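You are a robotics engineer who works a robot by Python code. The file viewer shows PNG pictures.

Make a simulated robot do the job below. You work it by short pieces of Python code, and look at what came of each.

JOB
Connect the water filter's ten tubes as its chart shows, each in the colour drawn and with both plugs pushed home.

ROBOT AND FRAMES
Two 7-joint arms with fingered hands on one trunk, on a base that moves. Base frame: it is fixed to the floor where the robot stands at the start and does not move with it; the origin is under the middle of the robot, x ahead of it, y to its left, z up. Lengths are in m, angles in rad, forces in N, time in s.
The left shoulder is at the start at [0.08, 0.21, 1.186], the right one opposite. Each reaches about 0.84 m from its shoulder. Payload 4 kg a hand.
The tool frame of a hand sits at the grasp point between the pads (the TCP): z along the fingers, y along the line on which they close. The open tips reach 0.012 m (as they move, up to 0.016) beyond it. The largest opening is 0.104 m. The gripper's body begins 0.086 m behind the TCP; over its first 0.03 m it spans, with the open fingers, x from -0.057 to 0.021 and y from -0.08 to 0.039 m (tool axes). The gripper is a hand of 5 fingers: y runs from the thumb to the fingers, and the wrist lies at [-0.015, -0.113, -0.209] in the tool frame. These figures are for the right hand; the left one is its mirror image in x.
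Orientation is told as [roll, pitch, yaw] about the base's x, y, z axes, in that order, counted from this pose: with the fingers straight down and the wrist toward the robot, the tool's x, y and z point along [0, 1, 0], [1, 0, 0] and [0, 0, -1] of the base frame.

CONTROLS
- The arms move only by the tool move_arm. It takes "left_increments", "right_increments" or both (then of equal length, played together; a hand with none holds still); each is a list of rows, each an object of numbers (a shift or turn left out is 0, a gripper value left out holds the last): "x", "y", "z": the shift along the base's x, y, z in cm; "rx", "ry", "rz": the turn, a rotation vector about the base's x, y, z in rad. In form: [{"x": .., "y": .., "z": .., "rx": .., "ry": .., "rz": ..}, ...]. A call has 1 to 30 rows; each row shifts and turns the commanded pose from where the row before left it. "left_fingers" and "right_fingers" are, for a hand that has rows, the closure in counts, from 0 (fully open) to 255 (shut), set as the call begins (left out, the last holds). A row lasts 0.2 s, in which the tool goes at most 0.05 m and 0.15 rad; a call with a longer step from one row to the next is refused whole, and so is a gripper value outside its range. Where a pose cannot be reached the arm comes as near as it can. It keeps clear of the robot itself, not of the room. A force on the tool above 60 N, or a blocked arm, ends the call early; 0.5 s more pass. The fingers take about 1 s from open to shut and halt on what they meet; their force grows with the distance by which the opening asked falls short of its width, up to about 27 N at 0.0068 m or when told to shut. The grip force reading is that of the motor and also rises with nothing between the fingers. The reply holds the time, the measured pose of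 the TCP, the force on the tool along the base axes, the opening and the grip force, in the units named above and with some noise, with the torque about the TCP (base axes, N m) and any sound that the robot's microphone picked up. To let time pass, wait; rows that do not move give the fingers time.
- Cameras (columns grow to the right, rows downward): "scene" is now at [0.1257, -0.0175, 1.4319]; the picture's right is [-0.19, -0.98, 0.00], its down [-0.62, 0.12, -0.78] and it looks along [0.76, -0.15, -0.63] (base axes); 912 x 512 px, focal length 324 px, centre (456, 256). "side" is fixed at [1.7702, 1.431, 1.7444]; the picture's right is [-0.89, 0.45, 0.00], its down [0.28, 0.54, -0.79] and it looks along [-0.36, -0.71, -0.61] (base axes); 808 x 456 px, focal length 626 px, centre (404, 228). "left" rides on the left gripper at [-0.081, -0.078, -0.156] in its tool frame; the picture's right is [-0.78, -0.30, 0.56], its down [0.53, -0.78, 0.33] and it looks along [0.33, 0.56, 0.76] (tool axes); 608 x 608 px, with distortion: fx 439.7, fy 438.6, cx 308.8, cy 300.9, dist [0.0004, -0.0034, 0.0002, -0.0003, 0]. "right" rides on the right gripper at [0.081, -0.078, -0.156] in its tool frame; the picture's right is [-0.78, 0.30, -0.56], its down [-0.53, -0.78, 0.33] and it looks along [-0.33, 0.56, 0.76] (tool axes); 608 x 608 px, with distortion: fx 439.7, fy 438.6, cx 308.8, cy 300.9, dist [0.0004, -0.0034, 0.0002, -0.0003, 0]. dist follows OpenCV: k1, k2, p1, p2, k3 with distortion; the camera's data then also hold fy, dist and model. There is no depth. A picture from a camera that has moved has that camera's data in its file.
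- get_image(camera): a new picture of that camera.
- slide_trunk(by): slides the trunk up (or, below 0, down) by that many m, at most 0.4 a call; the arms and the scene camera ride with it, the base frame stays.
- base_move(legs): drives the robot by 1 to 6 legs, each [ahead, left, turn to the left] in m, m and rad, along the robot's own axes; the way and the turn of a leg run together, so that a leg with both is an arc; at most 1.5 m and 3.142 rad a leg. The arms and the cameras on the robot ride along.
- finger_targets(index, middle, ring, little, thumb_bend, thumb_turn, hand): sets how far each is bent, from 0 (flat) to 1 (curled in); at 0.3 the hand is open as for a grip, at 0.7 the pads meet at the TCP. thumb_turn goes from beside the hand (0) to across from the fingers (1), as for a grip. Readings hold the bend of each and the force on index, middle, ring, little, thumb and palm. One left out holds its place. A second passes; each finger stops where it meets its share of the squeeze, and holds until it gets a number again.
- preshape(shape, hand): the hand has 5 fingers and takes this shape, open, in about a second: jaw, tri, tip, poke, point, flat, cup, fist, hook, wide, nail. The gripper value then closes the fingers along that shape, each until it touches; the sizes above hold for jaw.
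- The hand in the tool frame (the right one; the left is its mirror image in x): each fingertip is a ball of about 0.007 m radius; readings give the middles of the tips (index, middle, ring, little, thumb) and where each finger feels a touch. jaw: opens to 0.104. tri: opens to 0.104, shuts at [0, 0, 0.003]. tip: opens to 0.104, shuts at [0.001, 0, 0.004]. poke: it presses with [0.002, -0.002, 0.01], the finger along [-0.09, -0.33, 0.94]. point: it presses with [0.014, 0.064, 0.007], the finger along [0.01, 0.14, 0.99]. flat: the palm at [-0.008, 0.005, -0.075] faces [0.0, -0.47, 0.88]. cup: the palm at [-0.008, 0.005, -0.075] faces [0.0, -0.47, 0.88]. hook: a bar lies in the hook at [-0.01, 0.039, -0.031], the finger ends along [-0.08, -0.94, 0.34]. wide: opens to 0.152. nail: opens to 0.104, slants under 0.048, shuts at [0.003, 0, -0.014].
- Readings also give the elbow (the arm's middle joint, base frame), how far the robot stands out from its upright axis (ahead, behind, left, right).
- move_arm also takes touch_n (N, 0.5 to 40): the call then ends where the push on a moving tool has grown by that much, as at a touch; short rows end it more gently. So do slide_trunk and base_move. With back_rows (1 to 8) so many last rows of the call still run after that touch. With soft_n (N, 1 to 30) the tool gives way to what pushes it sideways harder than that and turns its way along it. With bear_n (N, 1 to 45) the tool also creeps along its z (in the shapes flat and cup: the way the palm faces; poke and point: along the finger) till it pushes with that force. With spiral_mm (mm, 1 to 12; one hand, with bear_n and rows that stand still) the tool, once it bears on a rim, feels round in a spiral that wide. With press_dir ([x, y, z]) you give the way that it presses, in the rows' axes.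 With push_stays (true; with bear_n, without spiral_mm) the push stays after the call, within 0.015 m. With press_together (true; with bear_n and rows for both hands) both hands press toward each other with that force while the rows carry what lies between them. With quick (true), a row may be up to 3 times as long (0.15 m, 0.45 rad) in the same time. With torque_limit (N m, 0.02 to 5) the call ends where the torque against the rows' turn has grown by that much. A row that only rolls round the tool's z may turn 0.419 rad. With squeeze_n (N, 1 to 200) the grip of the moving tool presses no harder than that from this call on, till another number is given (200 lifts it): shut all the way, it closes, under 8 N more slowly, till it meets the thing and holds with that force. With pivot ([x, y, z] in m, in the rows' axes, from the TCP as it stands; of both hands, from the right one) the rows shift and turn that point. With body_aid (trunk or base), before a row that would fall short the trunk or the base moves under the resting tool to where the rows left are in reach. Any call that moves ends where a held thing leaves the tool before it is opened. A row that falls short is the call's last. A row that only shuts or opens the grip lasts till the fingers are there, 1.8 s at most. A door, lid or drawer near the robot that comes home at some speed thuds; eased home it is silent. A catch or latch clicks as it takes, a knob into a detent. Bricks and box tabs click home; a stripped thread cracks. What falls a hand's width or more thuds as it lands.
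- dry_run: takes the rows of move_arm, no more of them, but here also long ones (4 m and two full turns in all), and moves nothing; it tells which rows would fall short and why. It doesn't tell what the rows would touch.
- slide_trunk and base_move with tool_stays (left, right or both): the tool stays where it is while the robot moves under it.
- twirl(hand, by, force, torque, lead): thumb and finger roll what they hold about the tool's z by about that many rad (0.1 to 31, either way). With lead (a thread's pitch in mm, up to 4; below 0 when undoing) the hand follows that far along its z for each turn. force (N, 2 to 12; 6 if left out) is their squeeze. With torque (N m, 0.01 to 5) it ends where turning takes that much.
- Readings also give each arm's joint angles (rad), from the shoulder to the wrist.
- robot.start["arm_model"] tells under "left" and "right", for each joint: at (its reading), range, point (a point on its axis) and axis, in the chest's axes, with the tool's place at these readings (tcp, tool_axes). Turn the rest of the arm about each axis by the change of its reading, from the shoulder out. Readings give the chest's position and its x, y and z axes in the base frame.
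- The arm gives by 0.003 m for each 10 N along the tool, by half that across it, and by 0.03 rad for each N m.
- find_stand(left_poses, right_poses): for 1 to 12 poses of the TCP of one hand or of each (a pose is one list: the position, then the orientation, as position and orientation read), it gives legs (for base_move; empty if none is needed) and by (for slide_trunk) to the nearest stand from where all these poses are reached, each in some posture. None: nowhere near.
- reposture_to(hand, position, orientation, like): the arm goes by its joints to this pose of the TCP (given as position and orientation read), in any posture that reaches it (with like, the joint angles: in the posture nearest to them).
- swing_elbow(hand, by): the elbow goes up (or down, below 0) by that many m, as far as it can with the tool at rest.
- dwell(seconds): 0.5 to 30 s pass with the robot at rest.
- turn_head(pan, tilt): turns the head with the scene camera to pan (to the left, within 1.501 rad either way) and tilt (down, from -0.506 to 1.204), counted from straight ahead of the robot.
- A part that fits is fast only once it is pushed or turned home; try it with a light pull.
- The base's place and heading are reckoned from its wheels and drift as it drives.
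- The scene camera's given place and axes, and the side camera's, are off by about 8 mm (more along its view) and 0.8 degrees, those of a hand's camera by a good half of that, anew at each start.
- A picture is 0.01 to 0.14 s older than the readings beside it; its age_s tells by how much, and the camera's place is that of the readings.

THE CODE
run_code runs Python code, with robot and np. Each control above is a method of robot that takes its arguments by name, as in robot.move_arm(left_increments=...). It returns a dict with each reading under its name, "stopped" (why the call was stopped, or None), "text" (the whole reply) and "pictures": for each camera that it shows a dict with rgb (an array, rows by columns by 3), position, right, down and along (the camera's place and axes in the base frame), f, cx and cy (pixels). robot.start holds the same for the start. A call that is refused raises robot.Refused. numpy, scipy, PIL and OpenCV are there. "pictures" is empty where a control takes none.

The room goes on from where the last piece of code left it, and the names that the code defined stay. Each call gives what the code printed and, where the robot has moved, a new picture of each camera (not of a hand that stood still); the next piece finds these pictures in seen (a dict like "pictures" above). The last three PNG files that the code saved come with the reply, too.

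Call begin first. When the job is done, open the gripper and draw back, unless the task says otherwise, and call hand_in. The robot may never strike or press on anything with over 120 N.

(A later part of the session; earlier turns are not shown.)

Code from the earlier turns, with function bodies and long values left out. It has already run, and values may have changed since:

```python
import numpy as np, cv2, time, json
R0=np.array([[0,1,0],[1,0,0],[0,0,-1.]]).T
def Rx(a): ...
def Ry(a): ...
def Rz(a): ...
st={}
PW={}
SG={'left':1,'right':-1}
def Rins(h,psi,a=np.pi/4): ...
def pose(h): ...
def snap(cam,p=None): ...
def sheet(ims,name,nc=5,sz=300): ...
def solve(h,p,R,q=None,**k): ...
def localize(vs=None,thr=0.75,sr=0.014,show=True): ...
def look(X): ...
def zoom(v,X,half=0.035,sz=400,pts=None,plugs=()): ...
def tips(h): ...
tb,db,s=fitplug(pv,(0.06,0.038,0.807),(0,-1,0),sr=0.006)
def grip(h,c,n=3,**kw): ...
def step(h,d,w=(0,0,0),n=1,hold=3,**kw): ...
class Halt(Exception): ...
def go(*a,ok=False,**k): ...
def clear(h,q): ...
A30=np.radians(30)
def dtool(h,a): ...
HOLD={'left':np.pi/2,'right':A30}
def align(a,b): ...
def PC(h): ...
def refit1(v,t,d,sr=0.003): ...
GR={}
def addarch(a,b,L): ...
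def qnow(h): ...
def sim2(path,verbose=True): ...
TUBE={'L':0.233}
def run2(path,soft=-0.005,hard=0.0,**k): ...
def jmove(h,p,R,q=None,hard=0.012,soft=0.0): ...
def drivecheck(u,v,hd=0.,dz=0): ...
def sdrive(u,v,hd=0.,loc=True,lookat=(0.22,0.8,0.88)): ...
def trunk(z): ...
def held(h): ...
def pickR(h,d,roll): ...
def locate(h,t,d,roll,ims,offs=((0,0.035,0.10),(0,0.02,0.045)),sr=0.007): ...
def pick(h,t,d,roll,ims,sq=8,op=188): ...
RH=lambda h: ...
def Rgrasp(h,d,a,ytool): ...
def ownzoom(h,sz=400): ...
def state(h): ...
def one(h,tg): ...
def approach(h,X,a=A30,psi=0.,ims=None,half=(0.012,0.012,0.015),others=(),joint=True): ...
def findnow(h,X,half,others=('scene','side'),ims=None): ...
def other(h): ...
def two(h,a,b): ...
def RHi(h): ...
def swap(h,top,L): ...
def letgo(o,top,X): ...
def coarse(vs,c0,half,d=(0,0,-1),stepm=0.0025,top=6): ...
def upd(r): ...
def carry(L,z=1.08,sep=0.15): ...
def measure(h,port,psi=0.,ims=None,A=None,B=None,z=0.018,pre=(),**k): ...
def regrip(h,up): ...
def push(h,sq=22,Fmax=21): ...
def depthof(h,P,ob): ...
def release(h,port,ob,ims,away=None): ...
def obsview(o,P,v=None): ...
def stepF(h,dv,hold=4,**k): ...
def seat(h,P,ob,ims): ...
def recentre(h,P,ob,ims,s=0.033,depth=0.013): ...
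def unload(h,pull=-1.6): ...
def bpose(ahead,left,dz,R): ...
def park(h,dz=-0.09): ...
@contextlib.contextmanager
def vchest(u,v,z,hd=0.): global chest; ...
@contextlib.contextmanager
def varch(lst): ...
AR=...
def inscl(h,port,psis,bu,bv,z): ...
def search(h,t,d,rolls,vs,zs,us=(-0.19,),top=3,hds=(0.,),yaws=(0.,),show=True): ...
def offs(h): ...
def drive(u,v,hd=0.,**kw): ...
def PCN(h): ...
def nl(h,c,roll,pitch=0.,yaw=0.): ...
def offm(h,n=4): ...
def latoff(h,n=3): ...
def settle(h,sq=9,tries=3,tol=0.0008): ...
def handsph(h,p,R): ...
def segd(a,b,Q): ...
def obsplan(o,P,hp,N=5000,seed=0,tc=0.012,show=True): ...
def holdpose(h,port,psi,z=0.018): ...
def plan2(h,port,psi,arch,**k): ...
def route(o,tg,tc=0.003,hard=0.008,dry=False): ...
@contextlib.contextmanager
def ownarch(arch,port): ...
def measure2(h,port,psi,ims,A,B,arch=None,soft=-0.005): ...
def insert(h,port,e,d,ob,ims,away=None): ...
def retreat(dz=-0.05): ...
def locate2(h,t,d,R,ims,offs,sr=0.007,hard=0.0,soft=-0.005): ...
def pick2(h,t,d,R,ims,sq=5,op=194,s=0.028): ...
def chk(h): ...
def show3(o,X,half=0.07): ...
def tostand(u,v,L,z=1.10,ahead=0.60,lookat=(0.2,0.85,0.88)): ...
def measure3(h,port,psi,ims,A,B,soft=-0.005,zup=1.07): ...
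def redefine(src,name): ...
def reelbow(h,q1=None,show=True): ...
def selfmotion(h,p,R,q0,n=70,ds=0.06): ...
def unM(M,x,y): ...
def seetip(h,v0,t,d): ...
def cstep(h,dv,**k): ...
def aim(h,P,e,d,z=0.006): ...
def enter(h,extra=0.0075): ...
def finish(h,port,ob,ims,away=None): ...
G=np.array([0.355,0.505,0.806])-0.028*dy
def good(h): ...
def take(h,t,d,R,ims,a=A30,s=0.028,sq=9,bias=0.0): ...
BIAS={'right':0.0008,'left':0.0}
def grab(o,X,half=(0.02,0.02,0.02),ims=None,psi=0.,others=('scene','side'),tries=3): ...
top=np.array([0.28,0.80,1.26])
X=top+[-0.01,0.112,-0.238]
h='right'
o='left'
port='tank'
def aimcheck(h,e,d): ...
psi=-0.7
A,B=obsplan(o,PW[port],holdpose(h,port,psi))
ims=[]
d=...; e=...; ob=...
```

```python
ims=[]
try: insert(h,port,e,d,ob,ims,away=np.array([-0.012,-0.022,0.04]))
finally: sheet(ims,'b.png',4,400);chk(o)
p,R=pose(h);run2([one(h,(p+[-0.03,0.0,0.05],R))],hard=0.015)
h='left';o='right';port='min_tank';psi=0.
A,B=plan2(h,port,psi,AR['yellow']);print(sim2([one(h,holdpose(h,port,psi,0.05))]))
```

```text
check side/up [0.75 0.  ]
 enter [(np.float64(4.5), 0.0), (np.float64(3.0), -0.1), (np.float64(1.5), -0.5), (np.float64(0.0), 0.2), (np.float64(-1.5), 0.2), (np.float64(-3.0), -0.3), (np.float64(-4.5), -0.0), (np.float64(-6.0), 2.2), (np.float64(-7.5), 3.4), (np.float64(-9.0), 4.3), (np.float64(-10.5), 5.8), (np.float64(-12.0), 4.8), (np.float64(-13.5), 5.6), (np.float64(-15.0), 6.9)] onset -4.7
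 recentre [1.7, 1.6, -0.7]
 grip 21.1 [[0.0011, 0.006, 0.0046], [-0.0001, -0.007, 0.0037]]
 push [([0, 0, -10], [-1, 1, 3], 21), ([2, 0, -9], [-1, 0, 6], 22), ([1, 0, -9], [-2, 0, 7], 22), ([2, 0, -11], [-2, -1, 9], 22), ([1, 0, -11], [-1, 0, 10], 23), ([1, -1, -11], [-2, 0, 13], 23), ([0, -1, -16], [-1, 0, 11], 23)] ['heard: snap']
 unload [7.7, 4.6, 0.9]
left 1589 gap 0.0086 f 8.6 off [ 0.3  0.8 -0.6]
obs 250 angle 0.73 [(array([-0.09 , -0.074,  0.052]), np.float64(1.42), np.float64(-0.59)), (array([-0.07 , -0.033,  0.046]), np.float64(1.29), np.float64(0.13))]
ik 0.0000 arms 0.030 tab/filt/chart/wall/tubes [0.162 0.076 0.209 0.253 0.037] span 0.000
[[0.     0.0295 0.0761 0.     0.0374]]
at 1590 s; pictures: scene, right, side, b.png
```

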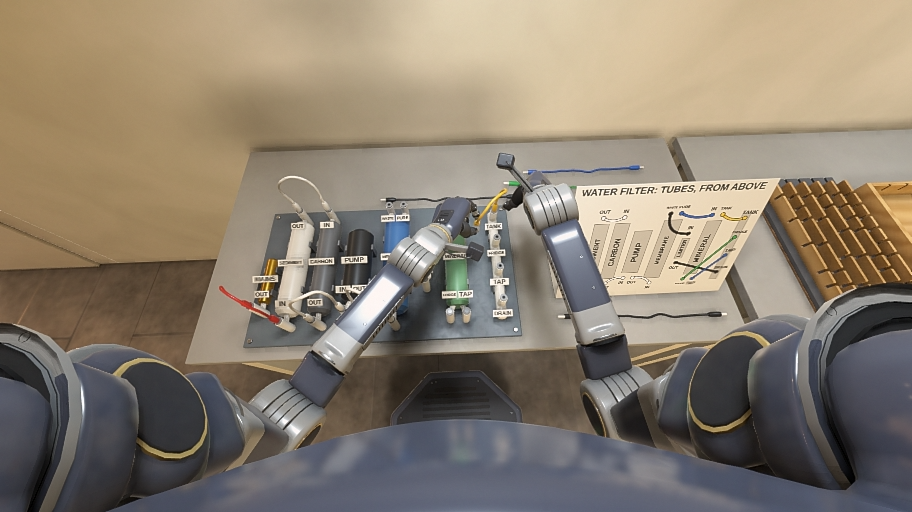

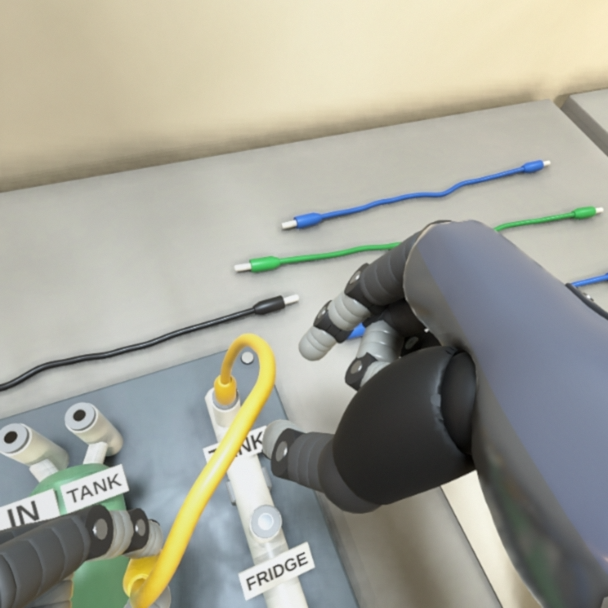

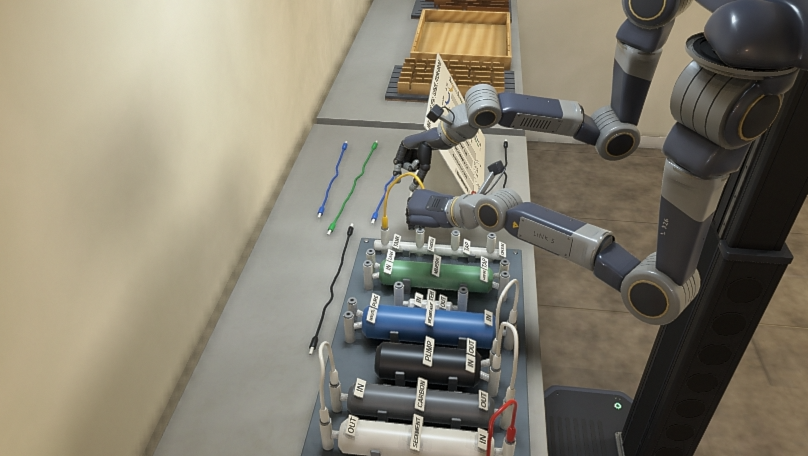

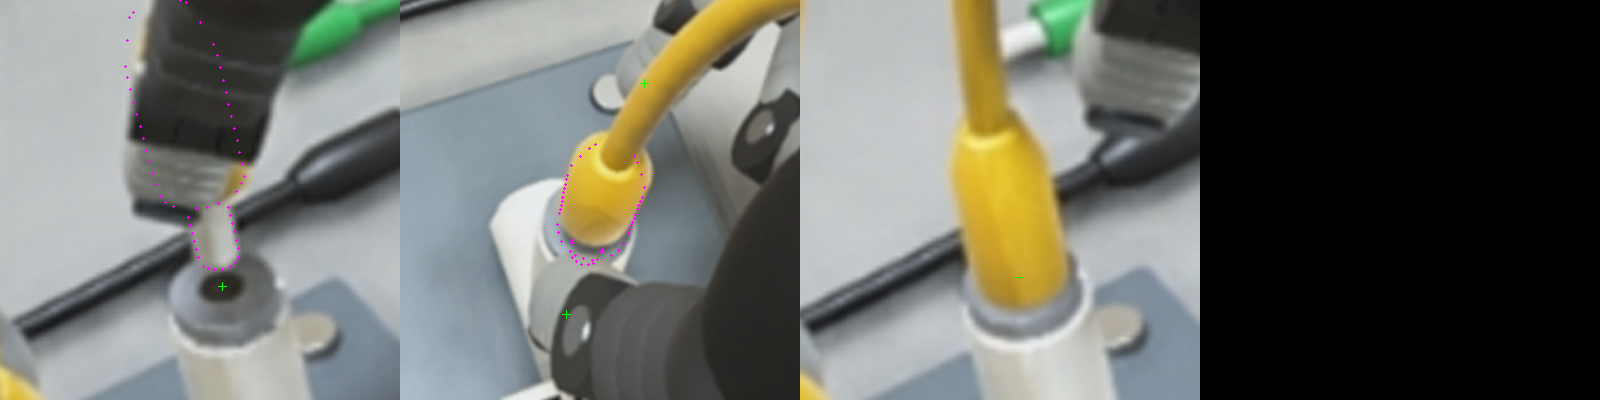

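```python
ims=[]
try: P,e,d,oa,ob=measure2(h,port,psi,ims,A,B,AR['yellow']);aimcheck(h,e,d)
finally:
    if ims: sheet(ims,'a.png',2,400)
    chk(h);print(qnow(o).round(2))
```

```text
stereo tip-port [ 2.  -0.7 17.1] kin [ 1.3  0.1 17.3] d [-0.019 -0.023 -1.   ] 0.32
after straightening 0.0 [0.101 0.015 0.211 0.254 0.051] [ 0.17  0.65 -1.05  0.88  0.58 -0.51  0.77]
left 1597 gap 0.0086 f 8.6 off [-0.3  0.4 -0.5]
[ 1.18 -0.4  -1.11  1.34  0.05  0.13 -0.03]
at 1597 s; pictures: scene, right, left, side, a.png
```

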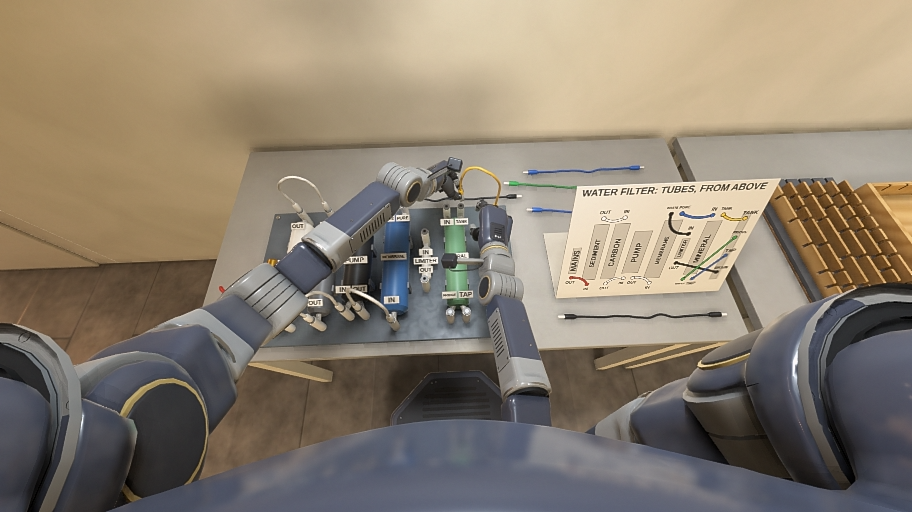

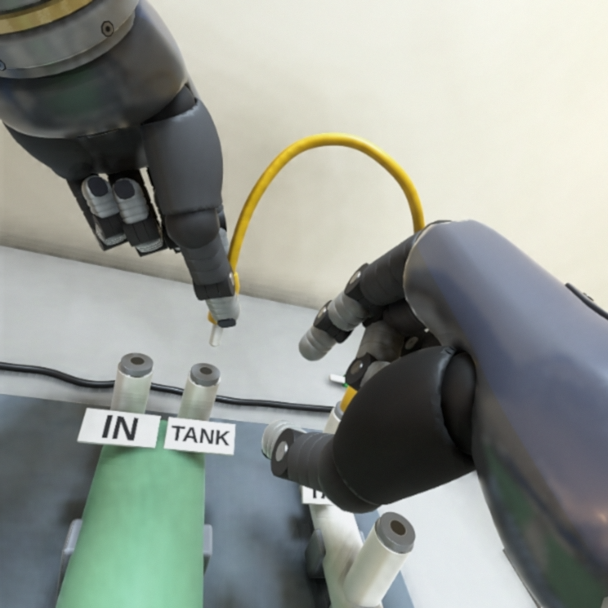

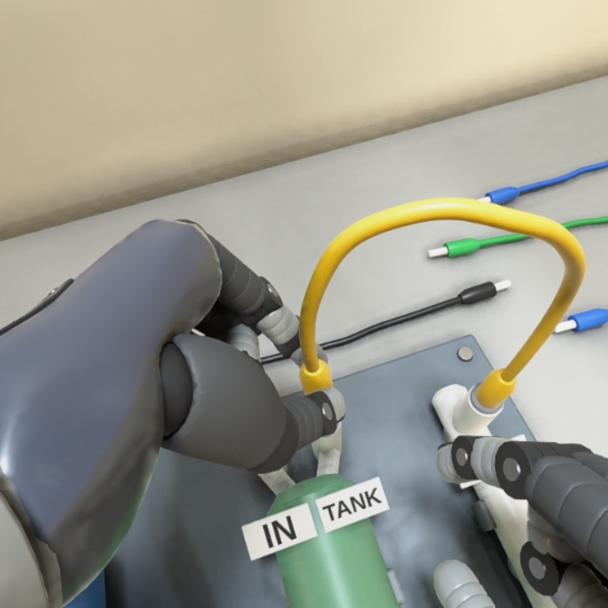

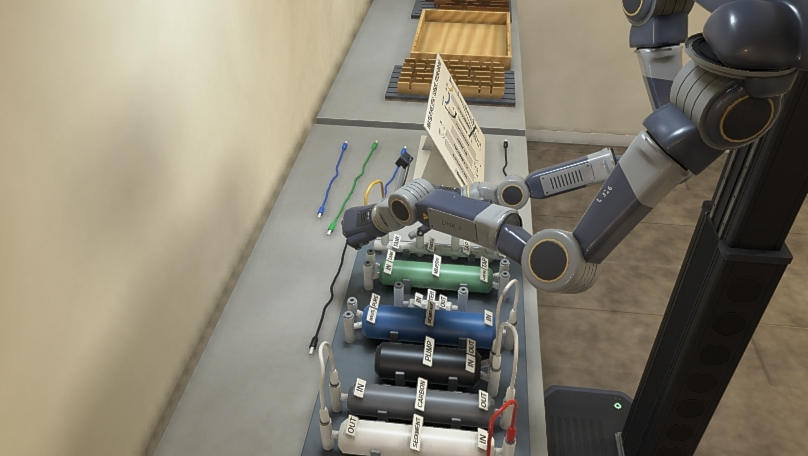

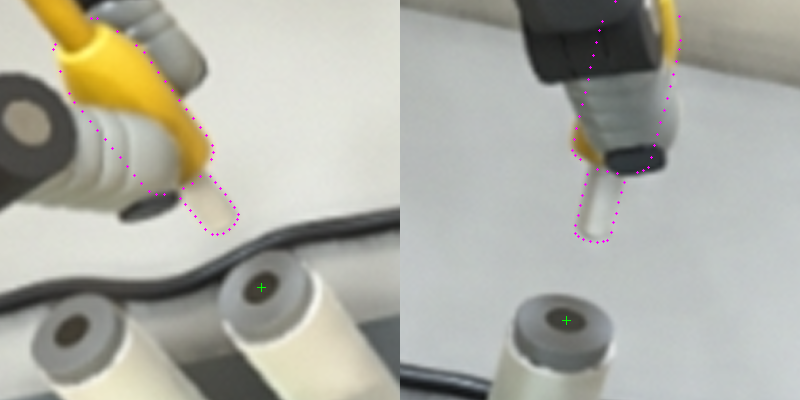

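```python
ims=[]
try: insert(h,port,e,d,ob,ims)
finally: sheet(ims,'a.png',4,400)
addarch(*AR['yellow']);retreat(0.0)
```

```text
check side/up [2.25 0.  ]
 check side/up [-2.25  0.  ]
 check side/up [-0.25  0.  ]
 enter [(np.float64(4.5), 0.1), (np.float64(3.0), -0.1), (np.float64(1.5), 0.2), (np.float64(0.0), -0.2), (np.float64(-1.5), -0.2), (np.float64(-3.0), -0.1), (np.float64(-4.5), 1.2), (np.float64(-6.0), 2.2), (np.float64(-7.5), 3.2), (np.float64(-9.0), 3.5), (np.float64(-10.5), 4.4), (np.float64(-12.0), 4.4), (np.float64(-13.5), 4.7), (np.float64(-15.0), 6.0), (np.float64(-16.5), 7.8)] onset -4.7
 recentre [-0.9, -1.3, 1.1, -2.8, 0.8]
 grip 19.4 [[-0.0012, 0.0048, 0.0053], [-0.0008, -0.0062, 0.0028]]
 push [([0, 2, -8], [-1, 0, 3], 21), ([0, 2, -8], [-1, 0, 5], 21), ([2, 0, -10], [-2, 0, 7], 21), ([2, 1, -10], [-3, 1, 10], 21), ([2, 1, -10], [-3, 1, 12], 22), ([2, -1, -12], [-2, 1, 13], 22), ([2, 0, -12], [-2, 0, 14], 22), ([1, 0, -16], [0, 0, 11], 23)] ['heard: snap']
 unload [8.2, 5.6, 2.6, 1.6]
posture differs left [ 1.625  1.742 -1.016  2.046  1.74  -1.005  0.642] [ 1.12  1.26 -0.52  2.03  1.3  -1.71  0.61]
Traceback (most recent call last):
  File "code125", line 12, in retreat
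    for hh in SG: park(hh,dz)
                  ~~~~^^^^^^^
  File "code86", line 22, in park
    def park(h,dz=-0.09): jmove(h,*bpose(0.44,SG[h]*0.27,dz,Ry(-0.3)@Rx(-SG[h]*0.3)@R0))
                          ~~~~~^^^^^^^^^^^^^^^^^^^^^^^^^^^^^^^^^^^^^^^^^^^^^^^^^^^^^^^^^
  File "code59", line 28, in jmove
    r=repost(h,*((p,R) if k==n else (x,Rk)),qk)
  File "code14", line 12, in repost
    return upd(robot.reposture_to(hand=h,position=[float(x) for x in W2B(p)],orientation=[float(x) for x in rpy(Rz(FR['th'])@R)],like=[float(x) for x in like]))
               ~~~~~~~~~~~~~~~~~~^^^^^^^^^^^^^^^^^^^^^^^^^^^^^^^^^^^^^^^^^^^^^^^^^^^^^^^^^^^^^^^^^^^^^^^^^^^^^^^^^^^^^^^^^^^^^^^^^^^^^^^^^^^^^^^^^^^^^^^^^^^^^^
Refused: it found no way there; nothing moved
at 1654 s; pictures: scene, right, left, side, a.png
```

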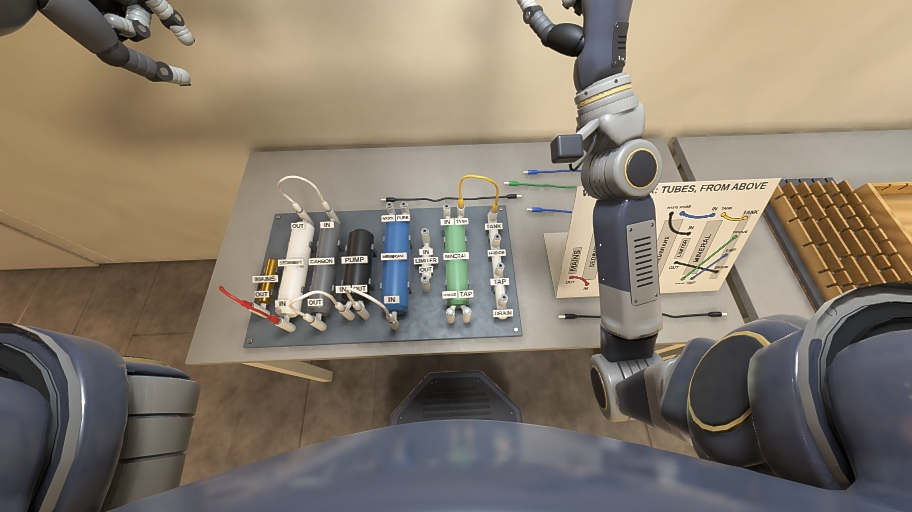

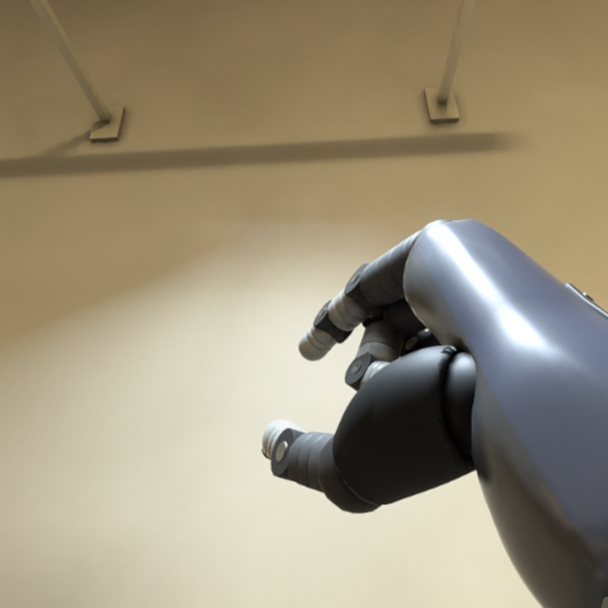

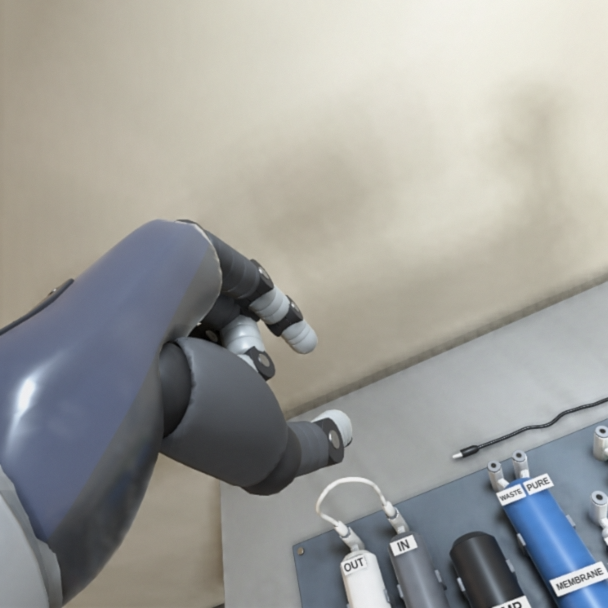

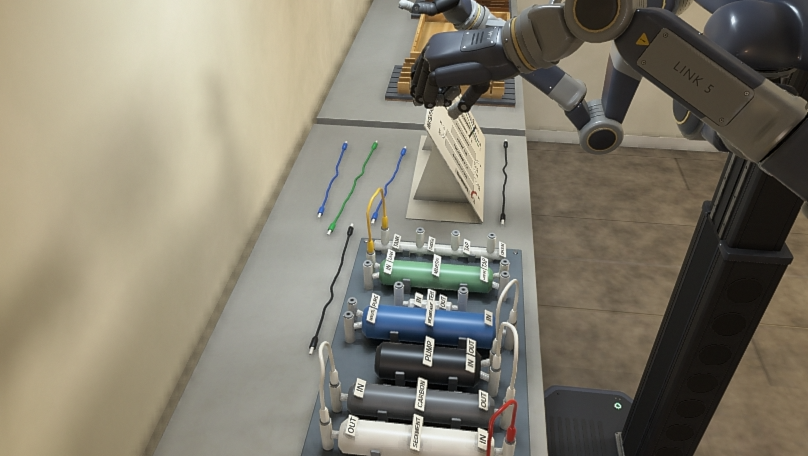

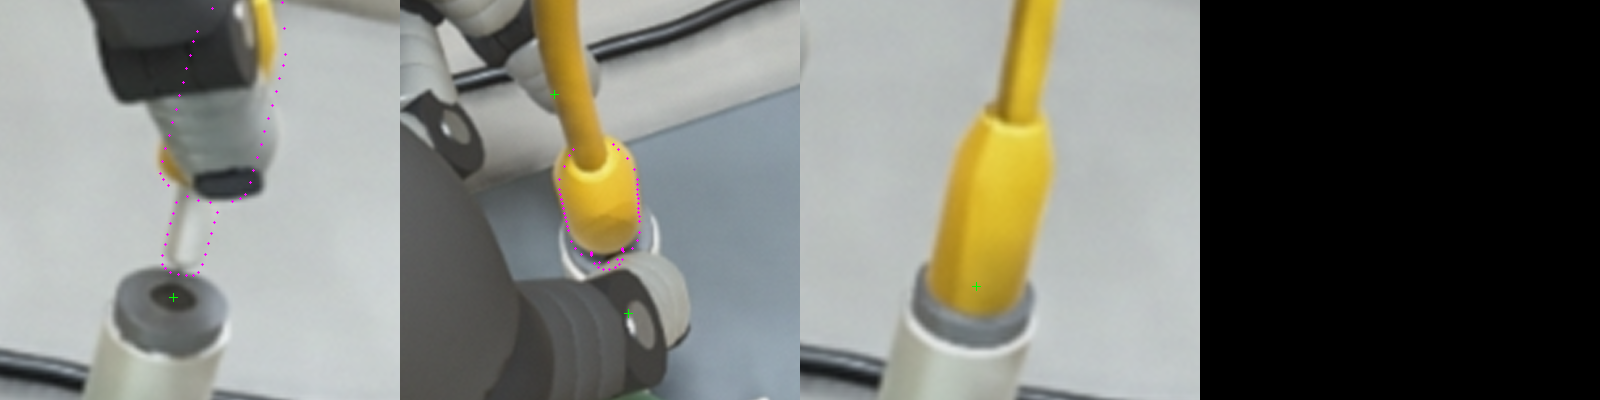

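```python
print(qnow('right').round(2),pose('right')[0])
park('right',-0.06)
sdrive(-0.16,0.39,0,lookat=(0.25,0.7,0.88));
p,R=pose('right');run2([one('right',(p+[-0.03,0,0.06],R))]);trunk(1.26);localize()
h='left';db=np.array([0.0,1,0]);R=pickR(h,db,0.)
jmove(h,np.array([0.52,0.47,1.0]),R);print(qnow(h).round(2),clear(h,qnow(h)).round(3))
G=np.array([0.533,0.481,0.806])-0.028*db
w=sim2([one(h,(G+[0,0.03,0.09],R)),one(h,(G+[0,0.018,0.04],R)),one(h,(G-R@PC(h),R))])
```

```text
[ 0.58  0.26 -0.65  2.01  1.9  -0.16 -1.12] [0.3021 0.6079 1.4091]
Traceback (most recent call last):
  File "code165", line 2, in <module>
    park('right',-0.06)
    ~~~~^^^^^^^^^^^^^^^
  File "code86", line 22, in park
    def park(h,dz=-0.09): jmove(h,*bpose(0.44,SG[h]*0.27,dz,Ry(-0.3)@Rx(-SG[h]*0.3)@R0))
                          ~~~~~^^^^^^^^^^^^^^^^^^^^^^^^^^^^^^^^^^^^^^^^^^^^^^^^^^^^^^^^^
  File "code59", line 28, in jmove
    r=repost(h,*((p,R) if k==n else (x,Rk)),qk)
  File "code14", line 12, in repost
    return upd(robot.reposture_to(hand=h,position=[float(x) for x in W2B(p)],orientation=[float(x) for x in rpy(Rz(FR['th'])@R)],like=[float(x) for x in like]))
               ~~~~~~~~~~~~~~~~~~^^^^^^^^^^^^^^^^^^^^^^^^^^^^^^^^^^^^^^^^^^^^^^^^^^^^^^^^^^^^^^^^^^^^^^^^^^^^^^^^^^^^^^^^^^^^^^^^^^^^^^^^^^^^^^^^^^^^^^^^^^^^^^
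Refused: it found no way there; nothing moved
at 1654 s; pictures: scene, side
```

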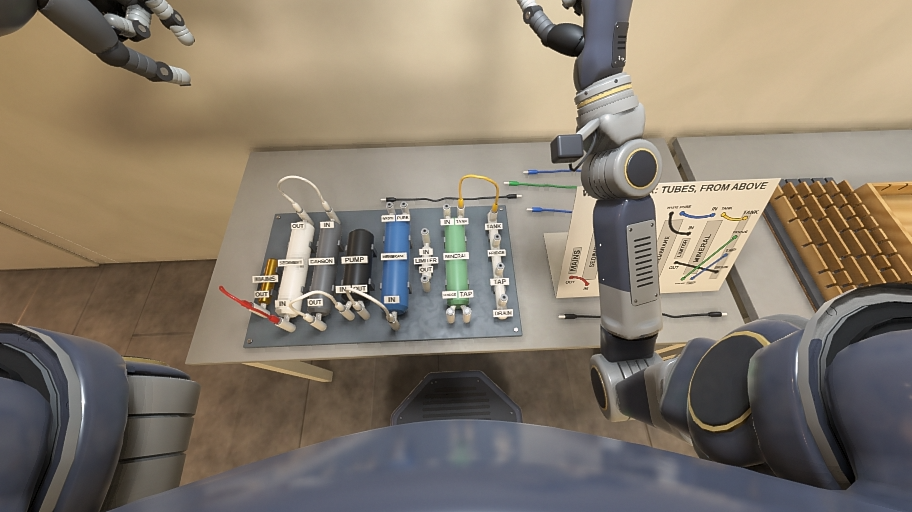

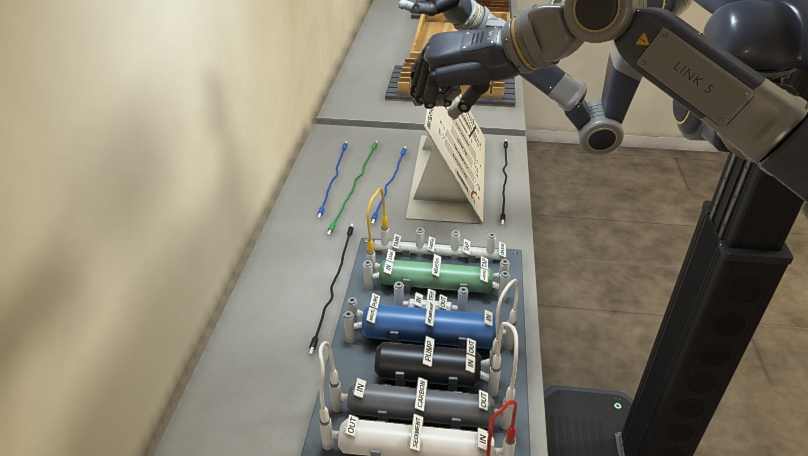

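```python
tg=bpose(0.50,-0.29,-0.05,Ry(-0.3)@Rx(0.3)@R0)
sim2([one('right',tg)]);run2([one('right',tg)]);reelbow('right');print(qnow('right').round(2))
def park(h,dz=-0.09):
    tg=bpose(0.47,SG[h]*0.28,min(dz,-0.02),Ry(-0.35)@Rx(-SG[h]*0.3)@R0)
    try: jmove(h,*tg)
    except robot.Refused:
        run2([one(h,tg)]);reelbow(h)
park('right',0)
sdrive(-0.16,0.39,0,lookat=(0.25,0.7,0.88));trunk(1.26);localize()
h='left';db=np.array([0.0,1,0]);R=pickR(h,db,0.)
jmove(h,np.array([0.52,0.47,1.0]),R);print(qnow(h).round(2),clear(h,qnow(h)).round(3))
G=np.array([0.533,0.481,0.806])-0.028*db
w=sim2([one(h,(G+[0,0.03,0.09],R)),one(h,(G+[0,0.018,0.04],R)),one(h,(G-R@PC(h),R))])
```

```text
ik 0.0000 arms 0.366 tab/filt/chart/wall/tubes [0.254 0.238 0.258 0.356 0.362] span 0.000
reelbow right [ 0.98  1.04 -0.49  1.9   1.05 -1.67  0.35] -> [ 0.98  1.04 -0.49  1.9   1.05 -1.67  0.35]
[ 0.98  1.04 -0.49  1.9   1.05 -1.67  0.35]
posture differs right [ 1.562  1.632 -1.063  1.991  1.616 -0.99   0.578] [ 1.05  1.11 -0.48  1.99  1.15 -1.68  0.44]
loc 10 [0.0007 0.0022 0.0014] med px 0.08 out 0
base [-0.162   0.3912  0.0003] chest z 1.385
loc 10 [-0.0003 -0.     -0.    ] med px 0.1 out 0
[ 0.28  1.43 -1.51  1.03  0.94 -1.1   0.87] [0.209 0.193 0.124 0.102 0.155]
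ik 0.0000 arms 0.302 tab/filt/chart/wall/tubes [0.104 0.136 0.068 0.087 0.064] span 0.000
ik 0.0000 arms 0.350 tab/filt/chart/wall/tubes [0.054 0.118 0.046 0.087 0.042] span 0.000
ik 0.0000 arms 0.365 tab/filt/chart/wall/tubes [0.018 0.109 0.027 0.086 0.041] span 0.000
at 1671 s; pictures: scene, right, left, side
```

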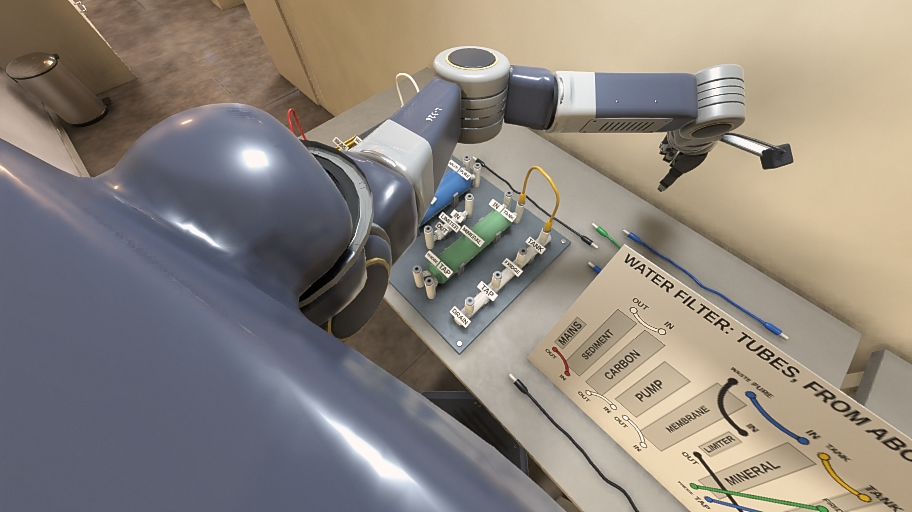

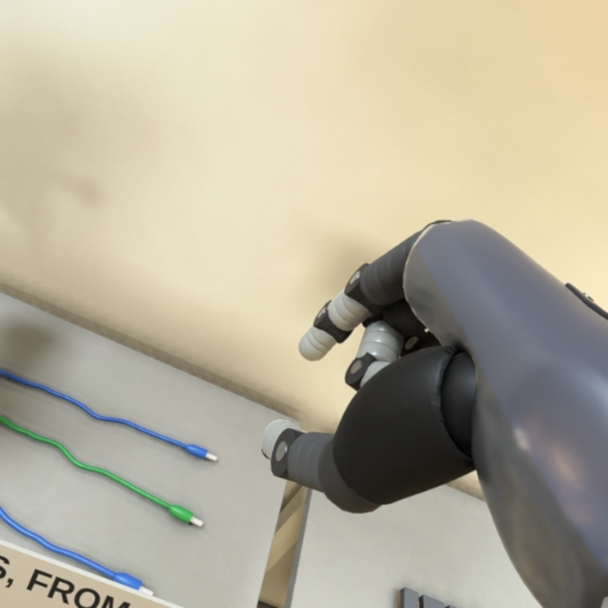

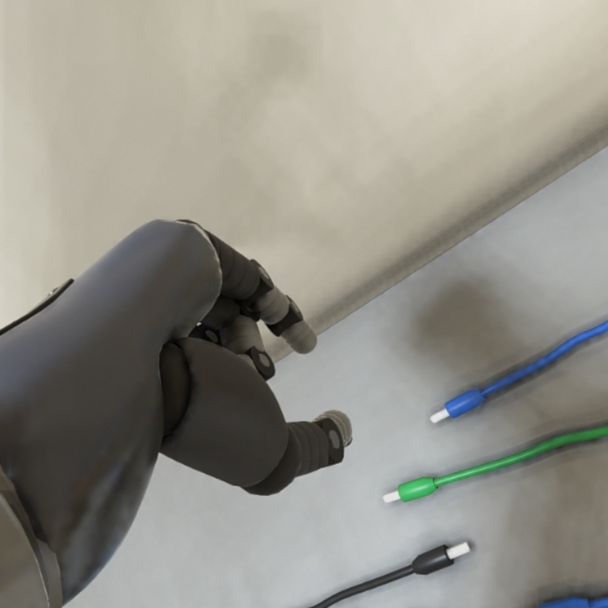

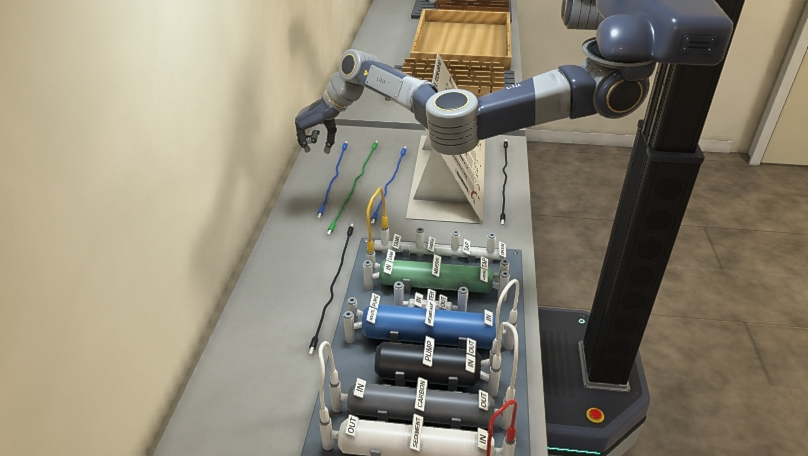

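```python
drive(-0.16,0.415,0,tool_stays='left')
ims=[];t,d=locate2(h,(0.533,0.481),db,R,ims,((0,0.03,0.09),(0,0.018,0.04)),hard=0.015);print(clear(h,qnow(h)).round(3),qnow(h).round(2))
R=pickR(h,np.r_[d[:2],0]/np.linalg.norm(d[:2]),0.)
try: pick2(h,t,d,R,ims,op=196)
finally: sheet(ims,'a.png',4,400)
print(offm(h,3));grip(h,255,n=3,squeeze_n=9);state(h);print(offm(h,3),clear(h,qnow(h)).round(3))
```

```text
lying plug [0.5309 0.4799 0.8062] [ 0.002   0.9999 -0.0149] 0.4
[0.06  0.12  0.06  0.086 0.05 ] [ 0.11  1.19 -1.58  0.69  0.81 -0.78  0.9 ]
touch at [1.6 0.2 4. ] [1.3, 0.1, 0.0, 0.1, 0.6, 0.0] [[-0.0028, 0.0195, 0.0121], None, None, None, [-0.0034, -0.0235, 0.0125]]
left 1688 gap 0.0062 ff 7.4 5.2 touch [[-0.0009, 0.008, 0.0067], [0.0003, -0.0063, 0.0028]]
left 1690 gap 0.0061 ff 5.3 5.2 touch [[0.0004, 0.0057, 0.003], [0.0004, -0.0059, 0.003]]
[ 0.8  0.3 -1.3]
[-0.1  0.1 -0.7]
left 1692 gap 0.007 ff 9.2 9.3 touch [[-0.0006, 0.0061, 0.0035], [0.0, -0.0063, 0.0025]]
[ 0.2  0.5 -0.2] [0.036 0.119 0.039 0.088 0.05 ]
at 1694 s; pictures: scene, right, left, side, a.png
```

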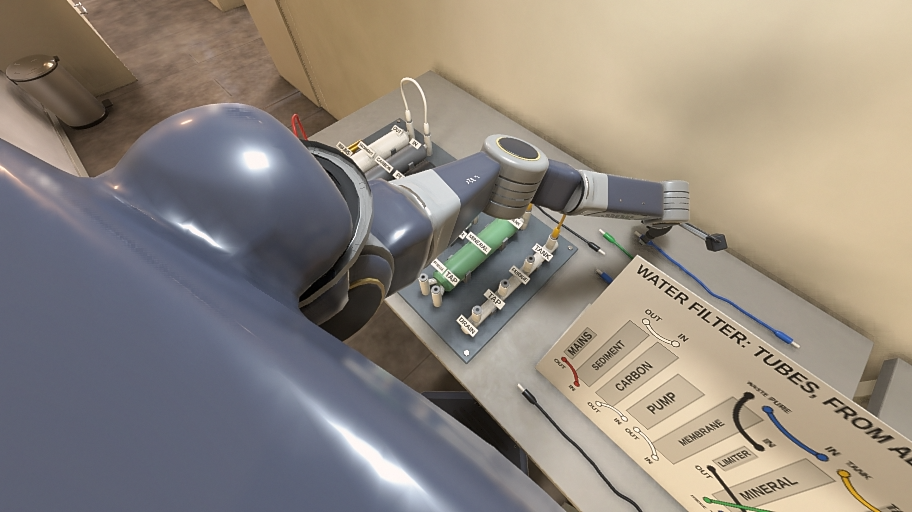

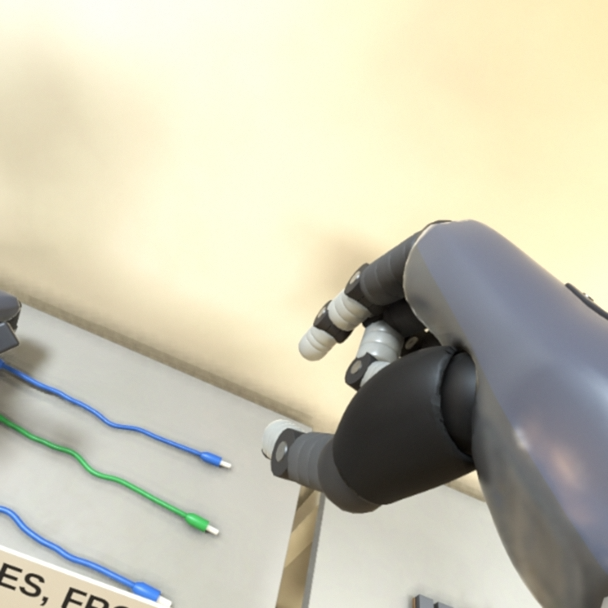

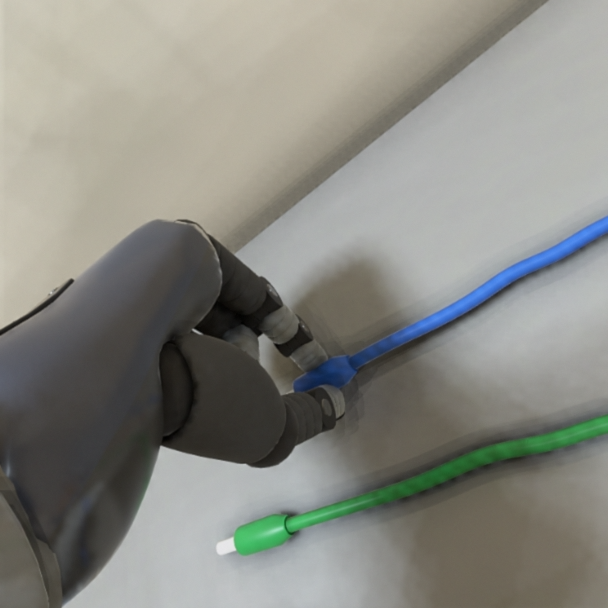

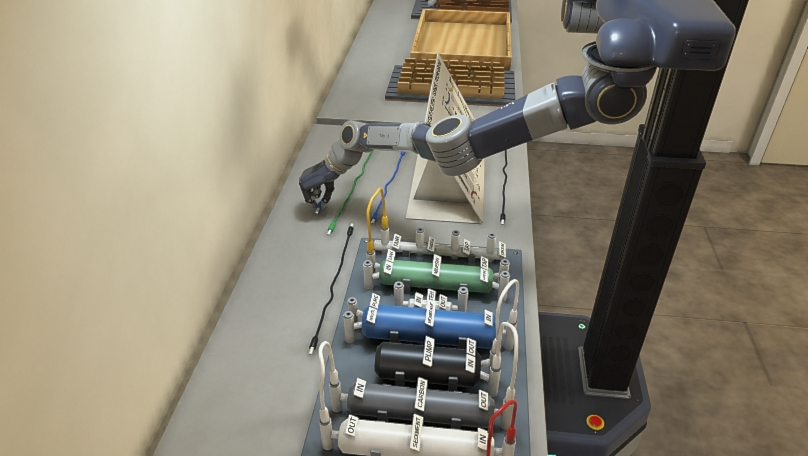

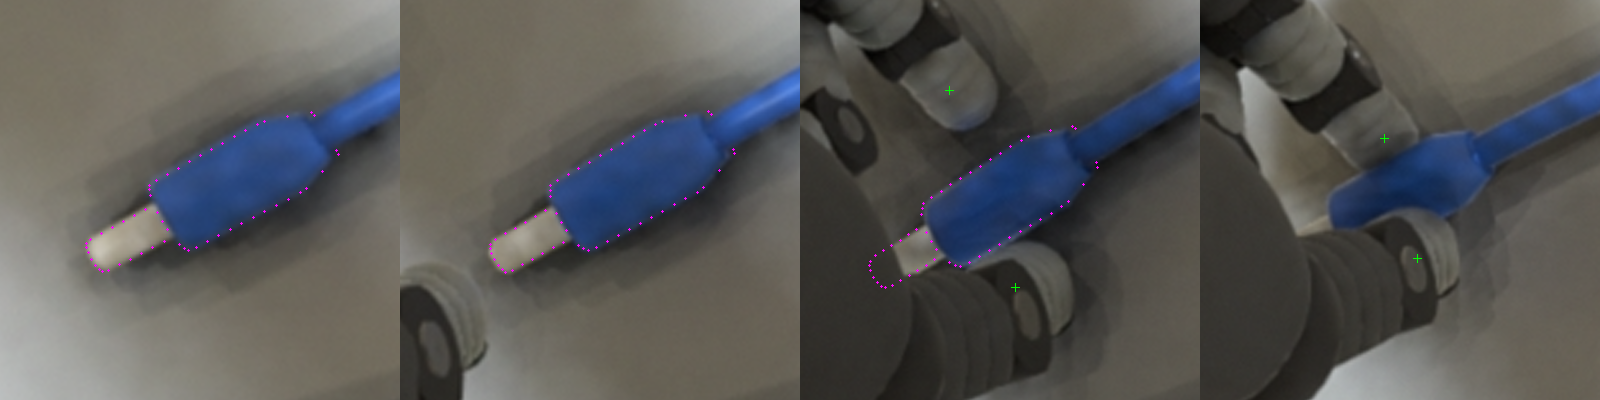

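```python
def nl(h,c,roll,pitch=0.,yaw=0.):
    R=Rz(yaw)@Ry(-pitch)@Rins(h,0,roll);return one(h,(np.array(c)-R@(PCN(h) if st[h+'_shape']=='nail' else PC(h)),R))
TUBE['L']=0.28
run2([nl(h,(0.525,0.49,0.91),-0.1,0.05)],ds=0.02,dr=0.08,hard=0.02);chk(h)
trunk(1.35);chk(h)
for p_ in(nl(h,(0.50,0.52,1.10),-0.45,0.15),nl(h,(0.48,0.53,1.21),-0.6,0.25)): run2([p_],ds=0.02,dr=0.08,hard=0.03);chk(h)
trunk(1.44);sdrive(-0.17,0.74,0,lookat=(0.25,0.8,0.95));chk(h)
drive(-0.26,0.78,0,tool_stays='left');localize()
top=np.array([0.28,0.86,1.32]);run2([nl(h,top,-0.55,0.3)],ds=0.02);chk(h)
o='right';grip(o,165,n=1);X=top+[0.01,-0.062,-0.329]
jmove(o,X+[-0.04,-0.09,0.05],Rins(o,0,A30));chk(h)
vs=show3(o,X)
```

```text
left 1696 gap 0.0057 f 9.2 off [ 0.   0.6 -0.9]
left 1698 gap 0.0057 f 9.2 off [-0.1  0.5  0. ]
left 1700 gap 0.0057 f 9.1 off [ 0.5  0.2 -0.3]
left 1702 gap 0.0047 f 8.7 off [ 0.3 -0.2 -1.1]
loc 8 [-0.0019 -0.0018  0.0004] med px 0.05 out 0
base [-0.1745  0.7514 -0.0041] chest z 1.44
left 1709 gap 0.0055 f 8.9 off [-0.5  0.6 -0.9]
loc 9 [ 0.0008 -0.0012  0.0007] med px 0.07 out 0
left 1715 gap 0.0052 f 8.9 off [0.3 0.1 0. ]
left 1722 gap 0.006 f 8.7 off [ 0.1  0.7 -0.9]
at 1722 s; pictures: scene, right, left, side, a.png
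```

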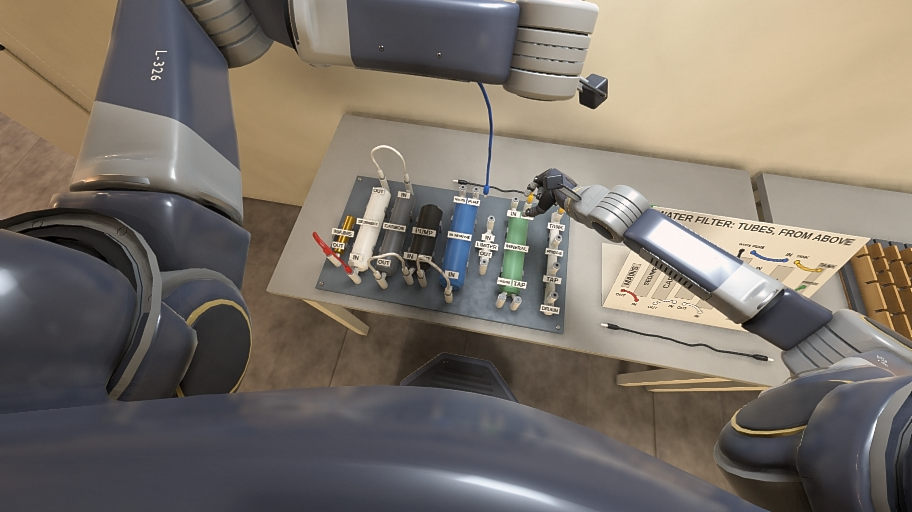

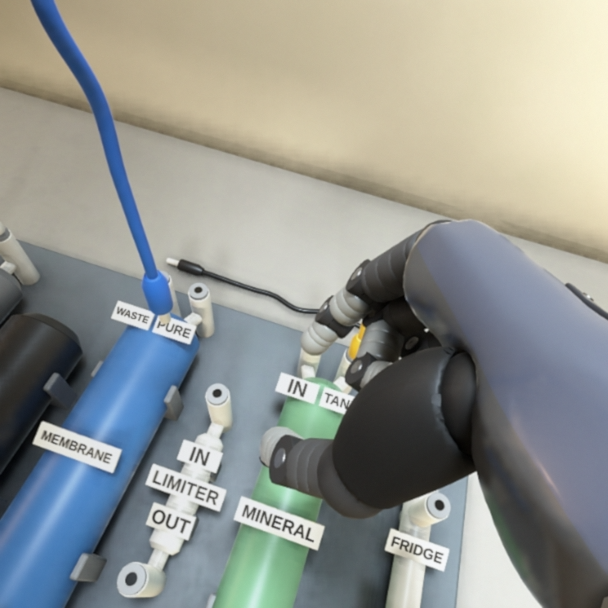

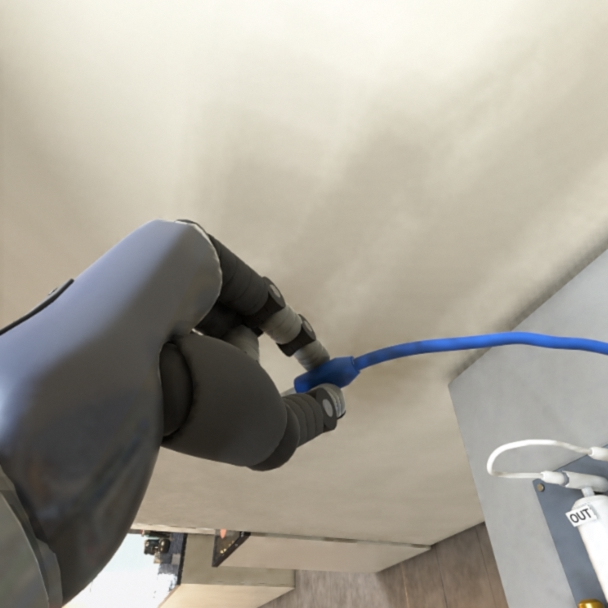

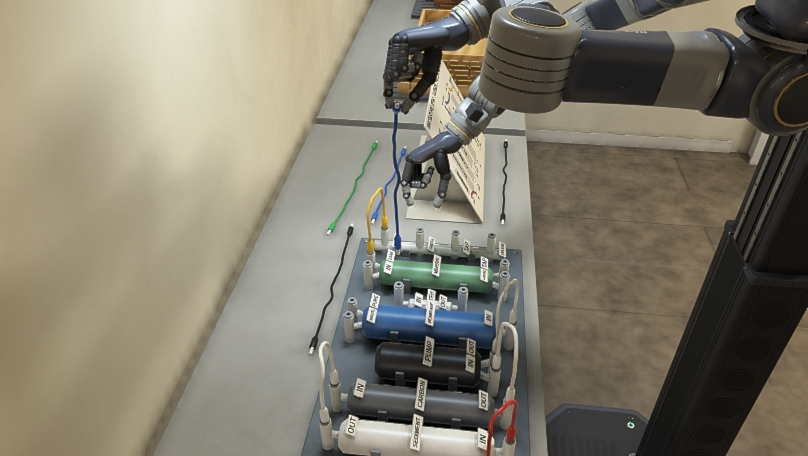

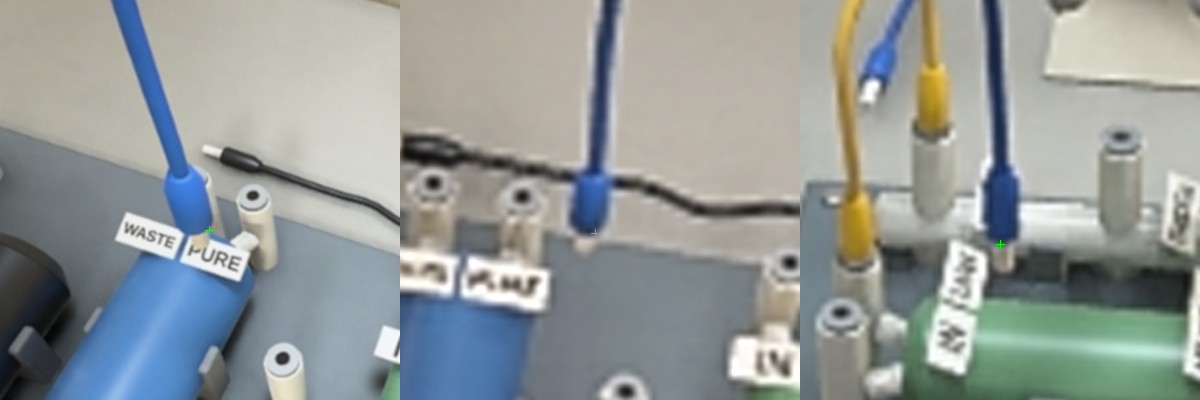

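```python
ims=[]
try:
    grab(o,X+[-0.001,0.004,-0.008],(0.008,0.008,0.008),ims);ims.append(ownzoom(o));good(o)
finally: sheet(ims,'b.png',6,270);chk(h)
TUBE['L']=0.285
top=np.array([0.28,0.80,1.30]);run2(swap(o,top,0.28),ds=0.025,quiet=True);chk(o);chk(h)
X=top+[-0.015,0.116,-0.272];letgo(h,top,X+[-0.012,0,0]);chk(o);look(X)
vs=show3(h,X)
```

```text
hanging [0.2879 0.8014 0.9838] [-0.0172 -0.0054 -0.9998] 0.46
hanging [0.2905 0.8066 0.9823] [-0.0911  0.014  -0.9957] 0.4
 err mm [ 0.8 -1.   0.5] lat -1.0 0.33
 err mm [ 0.2  3.8 -0.5] lat 3.8 0.32
 err mm [ 0.4 -0.3  1. ] lat -0.3 0.32
right 1732 gap 0.0096 ff 4.1 4.0 touch [[0.0005, 0.0077, 0.0036], [-0.0001, -0.0049, 0.0029]]
right 1733 gap 0.0079 ff 8.2 8.2 touch [[0.0016, 0.0068, 0.004], [0.0002, -0.0055, 0.0024]]
  lat by tips 0.4 by pc 0.1 gap 0.0078 8.2
right 1734 gap 0.0078 ff 8.2 8.2 touch [[0.0002, 0.0073, 0.0042], [0.0006, -0.0053, 0.003]]
  lat by tips 0.4 by pc 0.4 gap 0.0076 8.4
left 1735 gap 0.0064 f 8.6 off [-0.7  0.5 -0.1]
right 1741 gap 0.0072 f 8.5 off [-0.   0.8  0.4]
left 1741 gap 0.0064 f 8.6 off [-0.9  0.1  0.2]
off left 0.0047 0.009 [0.2574 0.987  1.0518]
off right 0.004 0.004 [0.2788 0.7975 1.3029]
right 1746 gap 0.0093 f 8.3 off [ 0.5  1.2 -0.4]
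at 1747 s; pictures: scene, right, left, side, b.png, a.png
```

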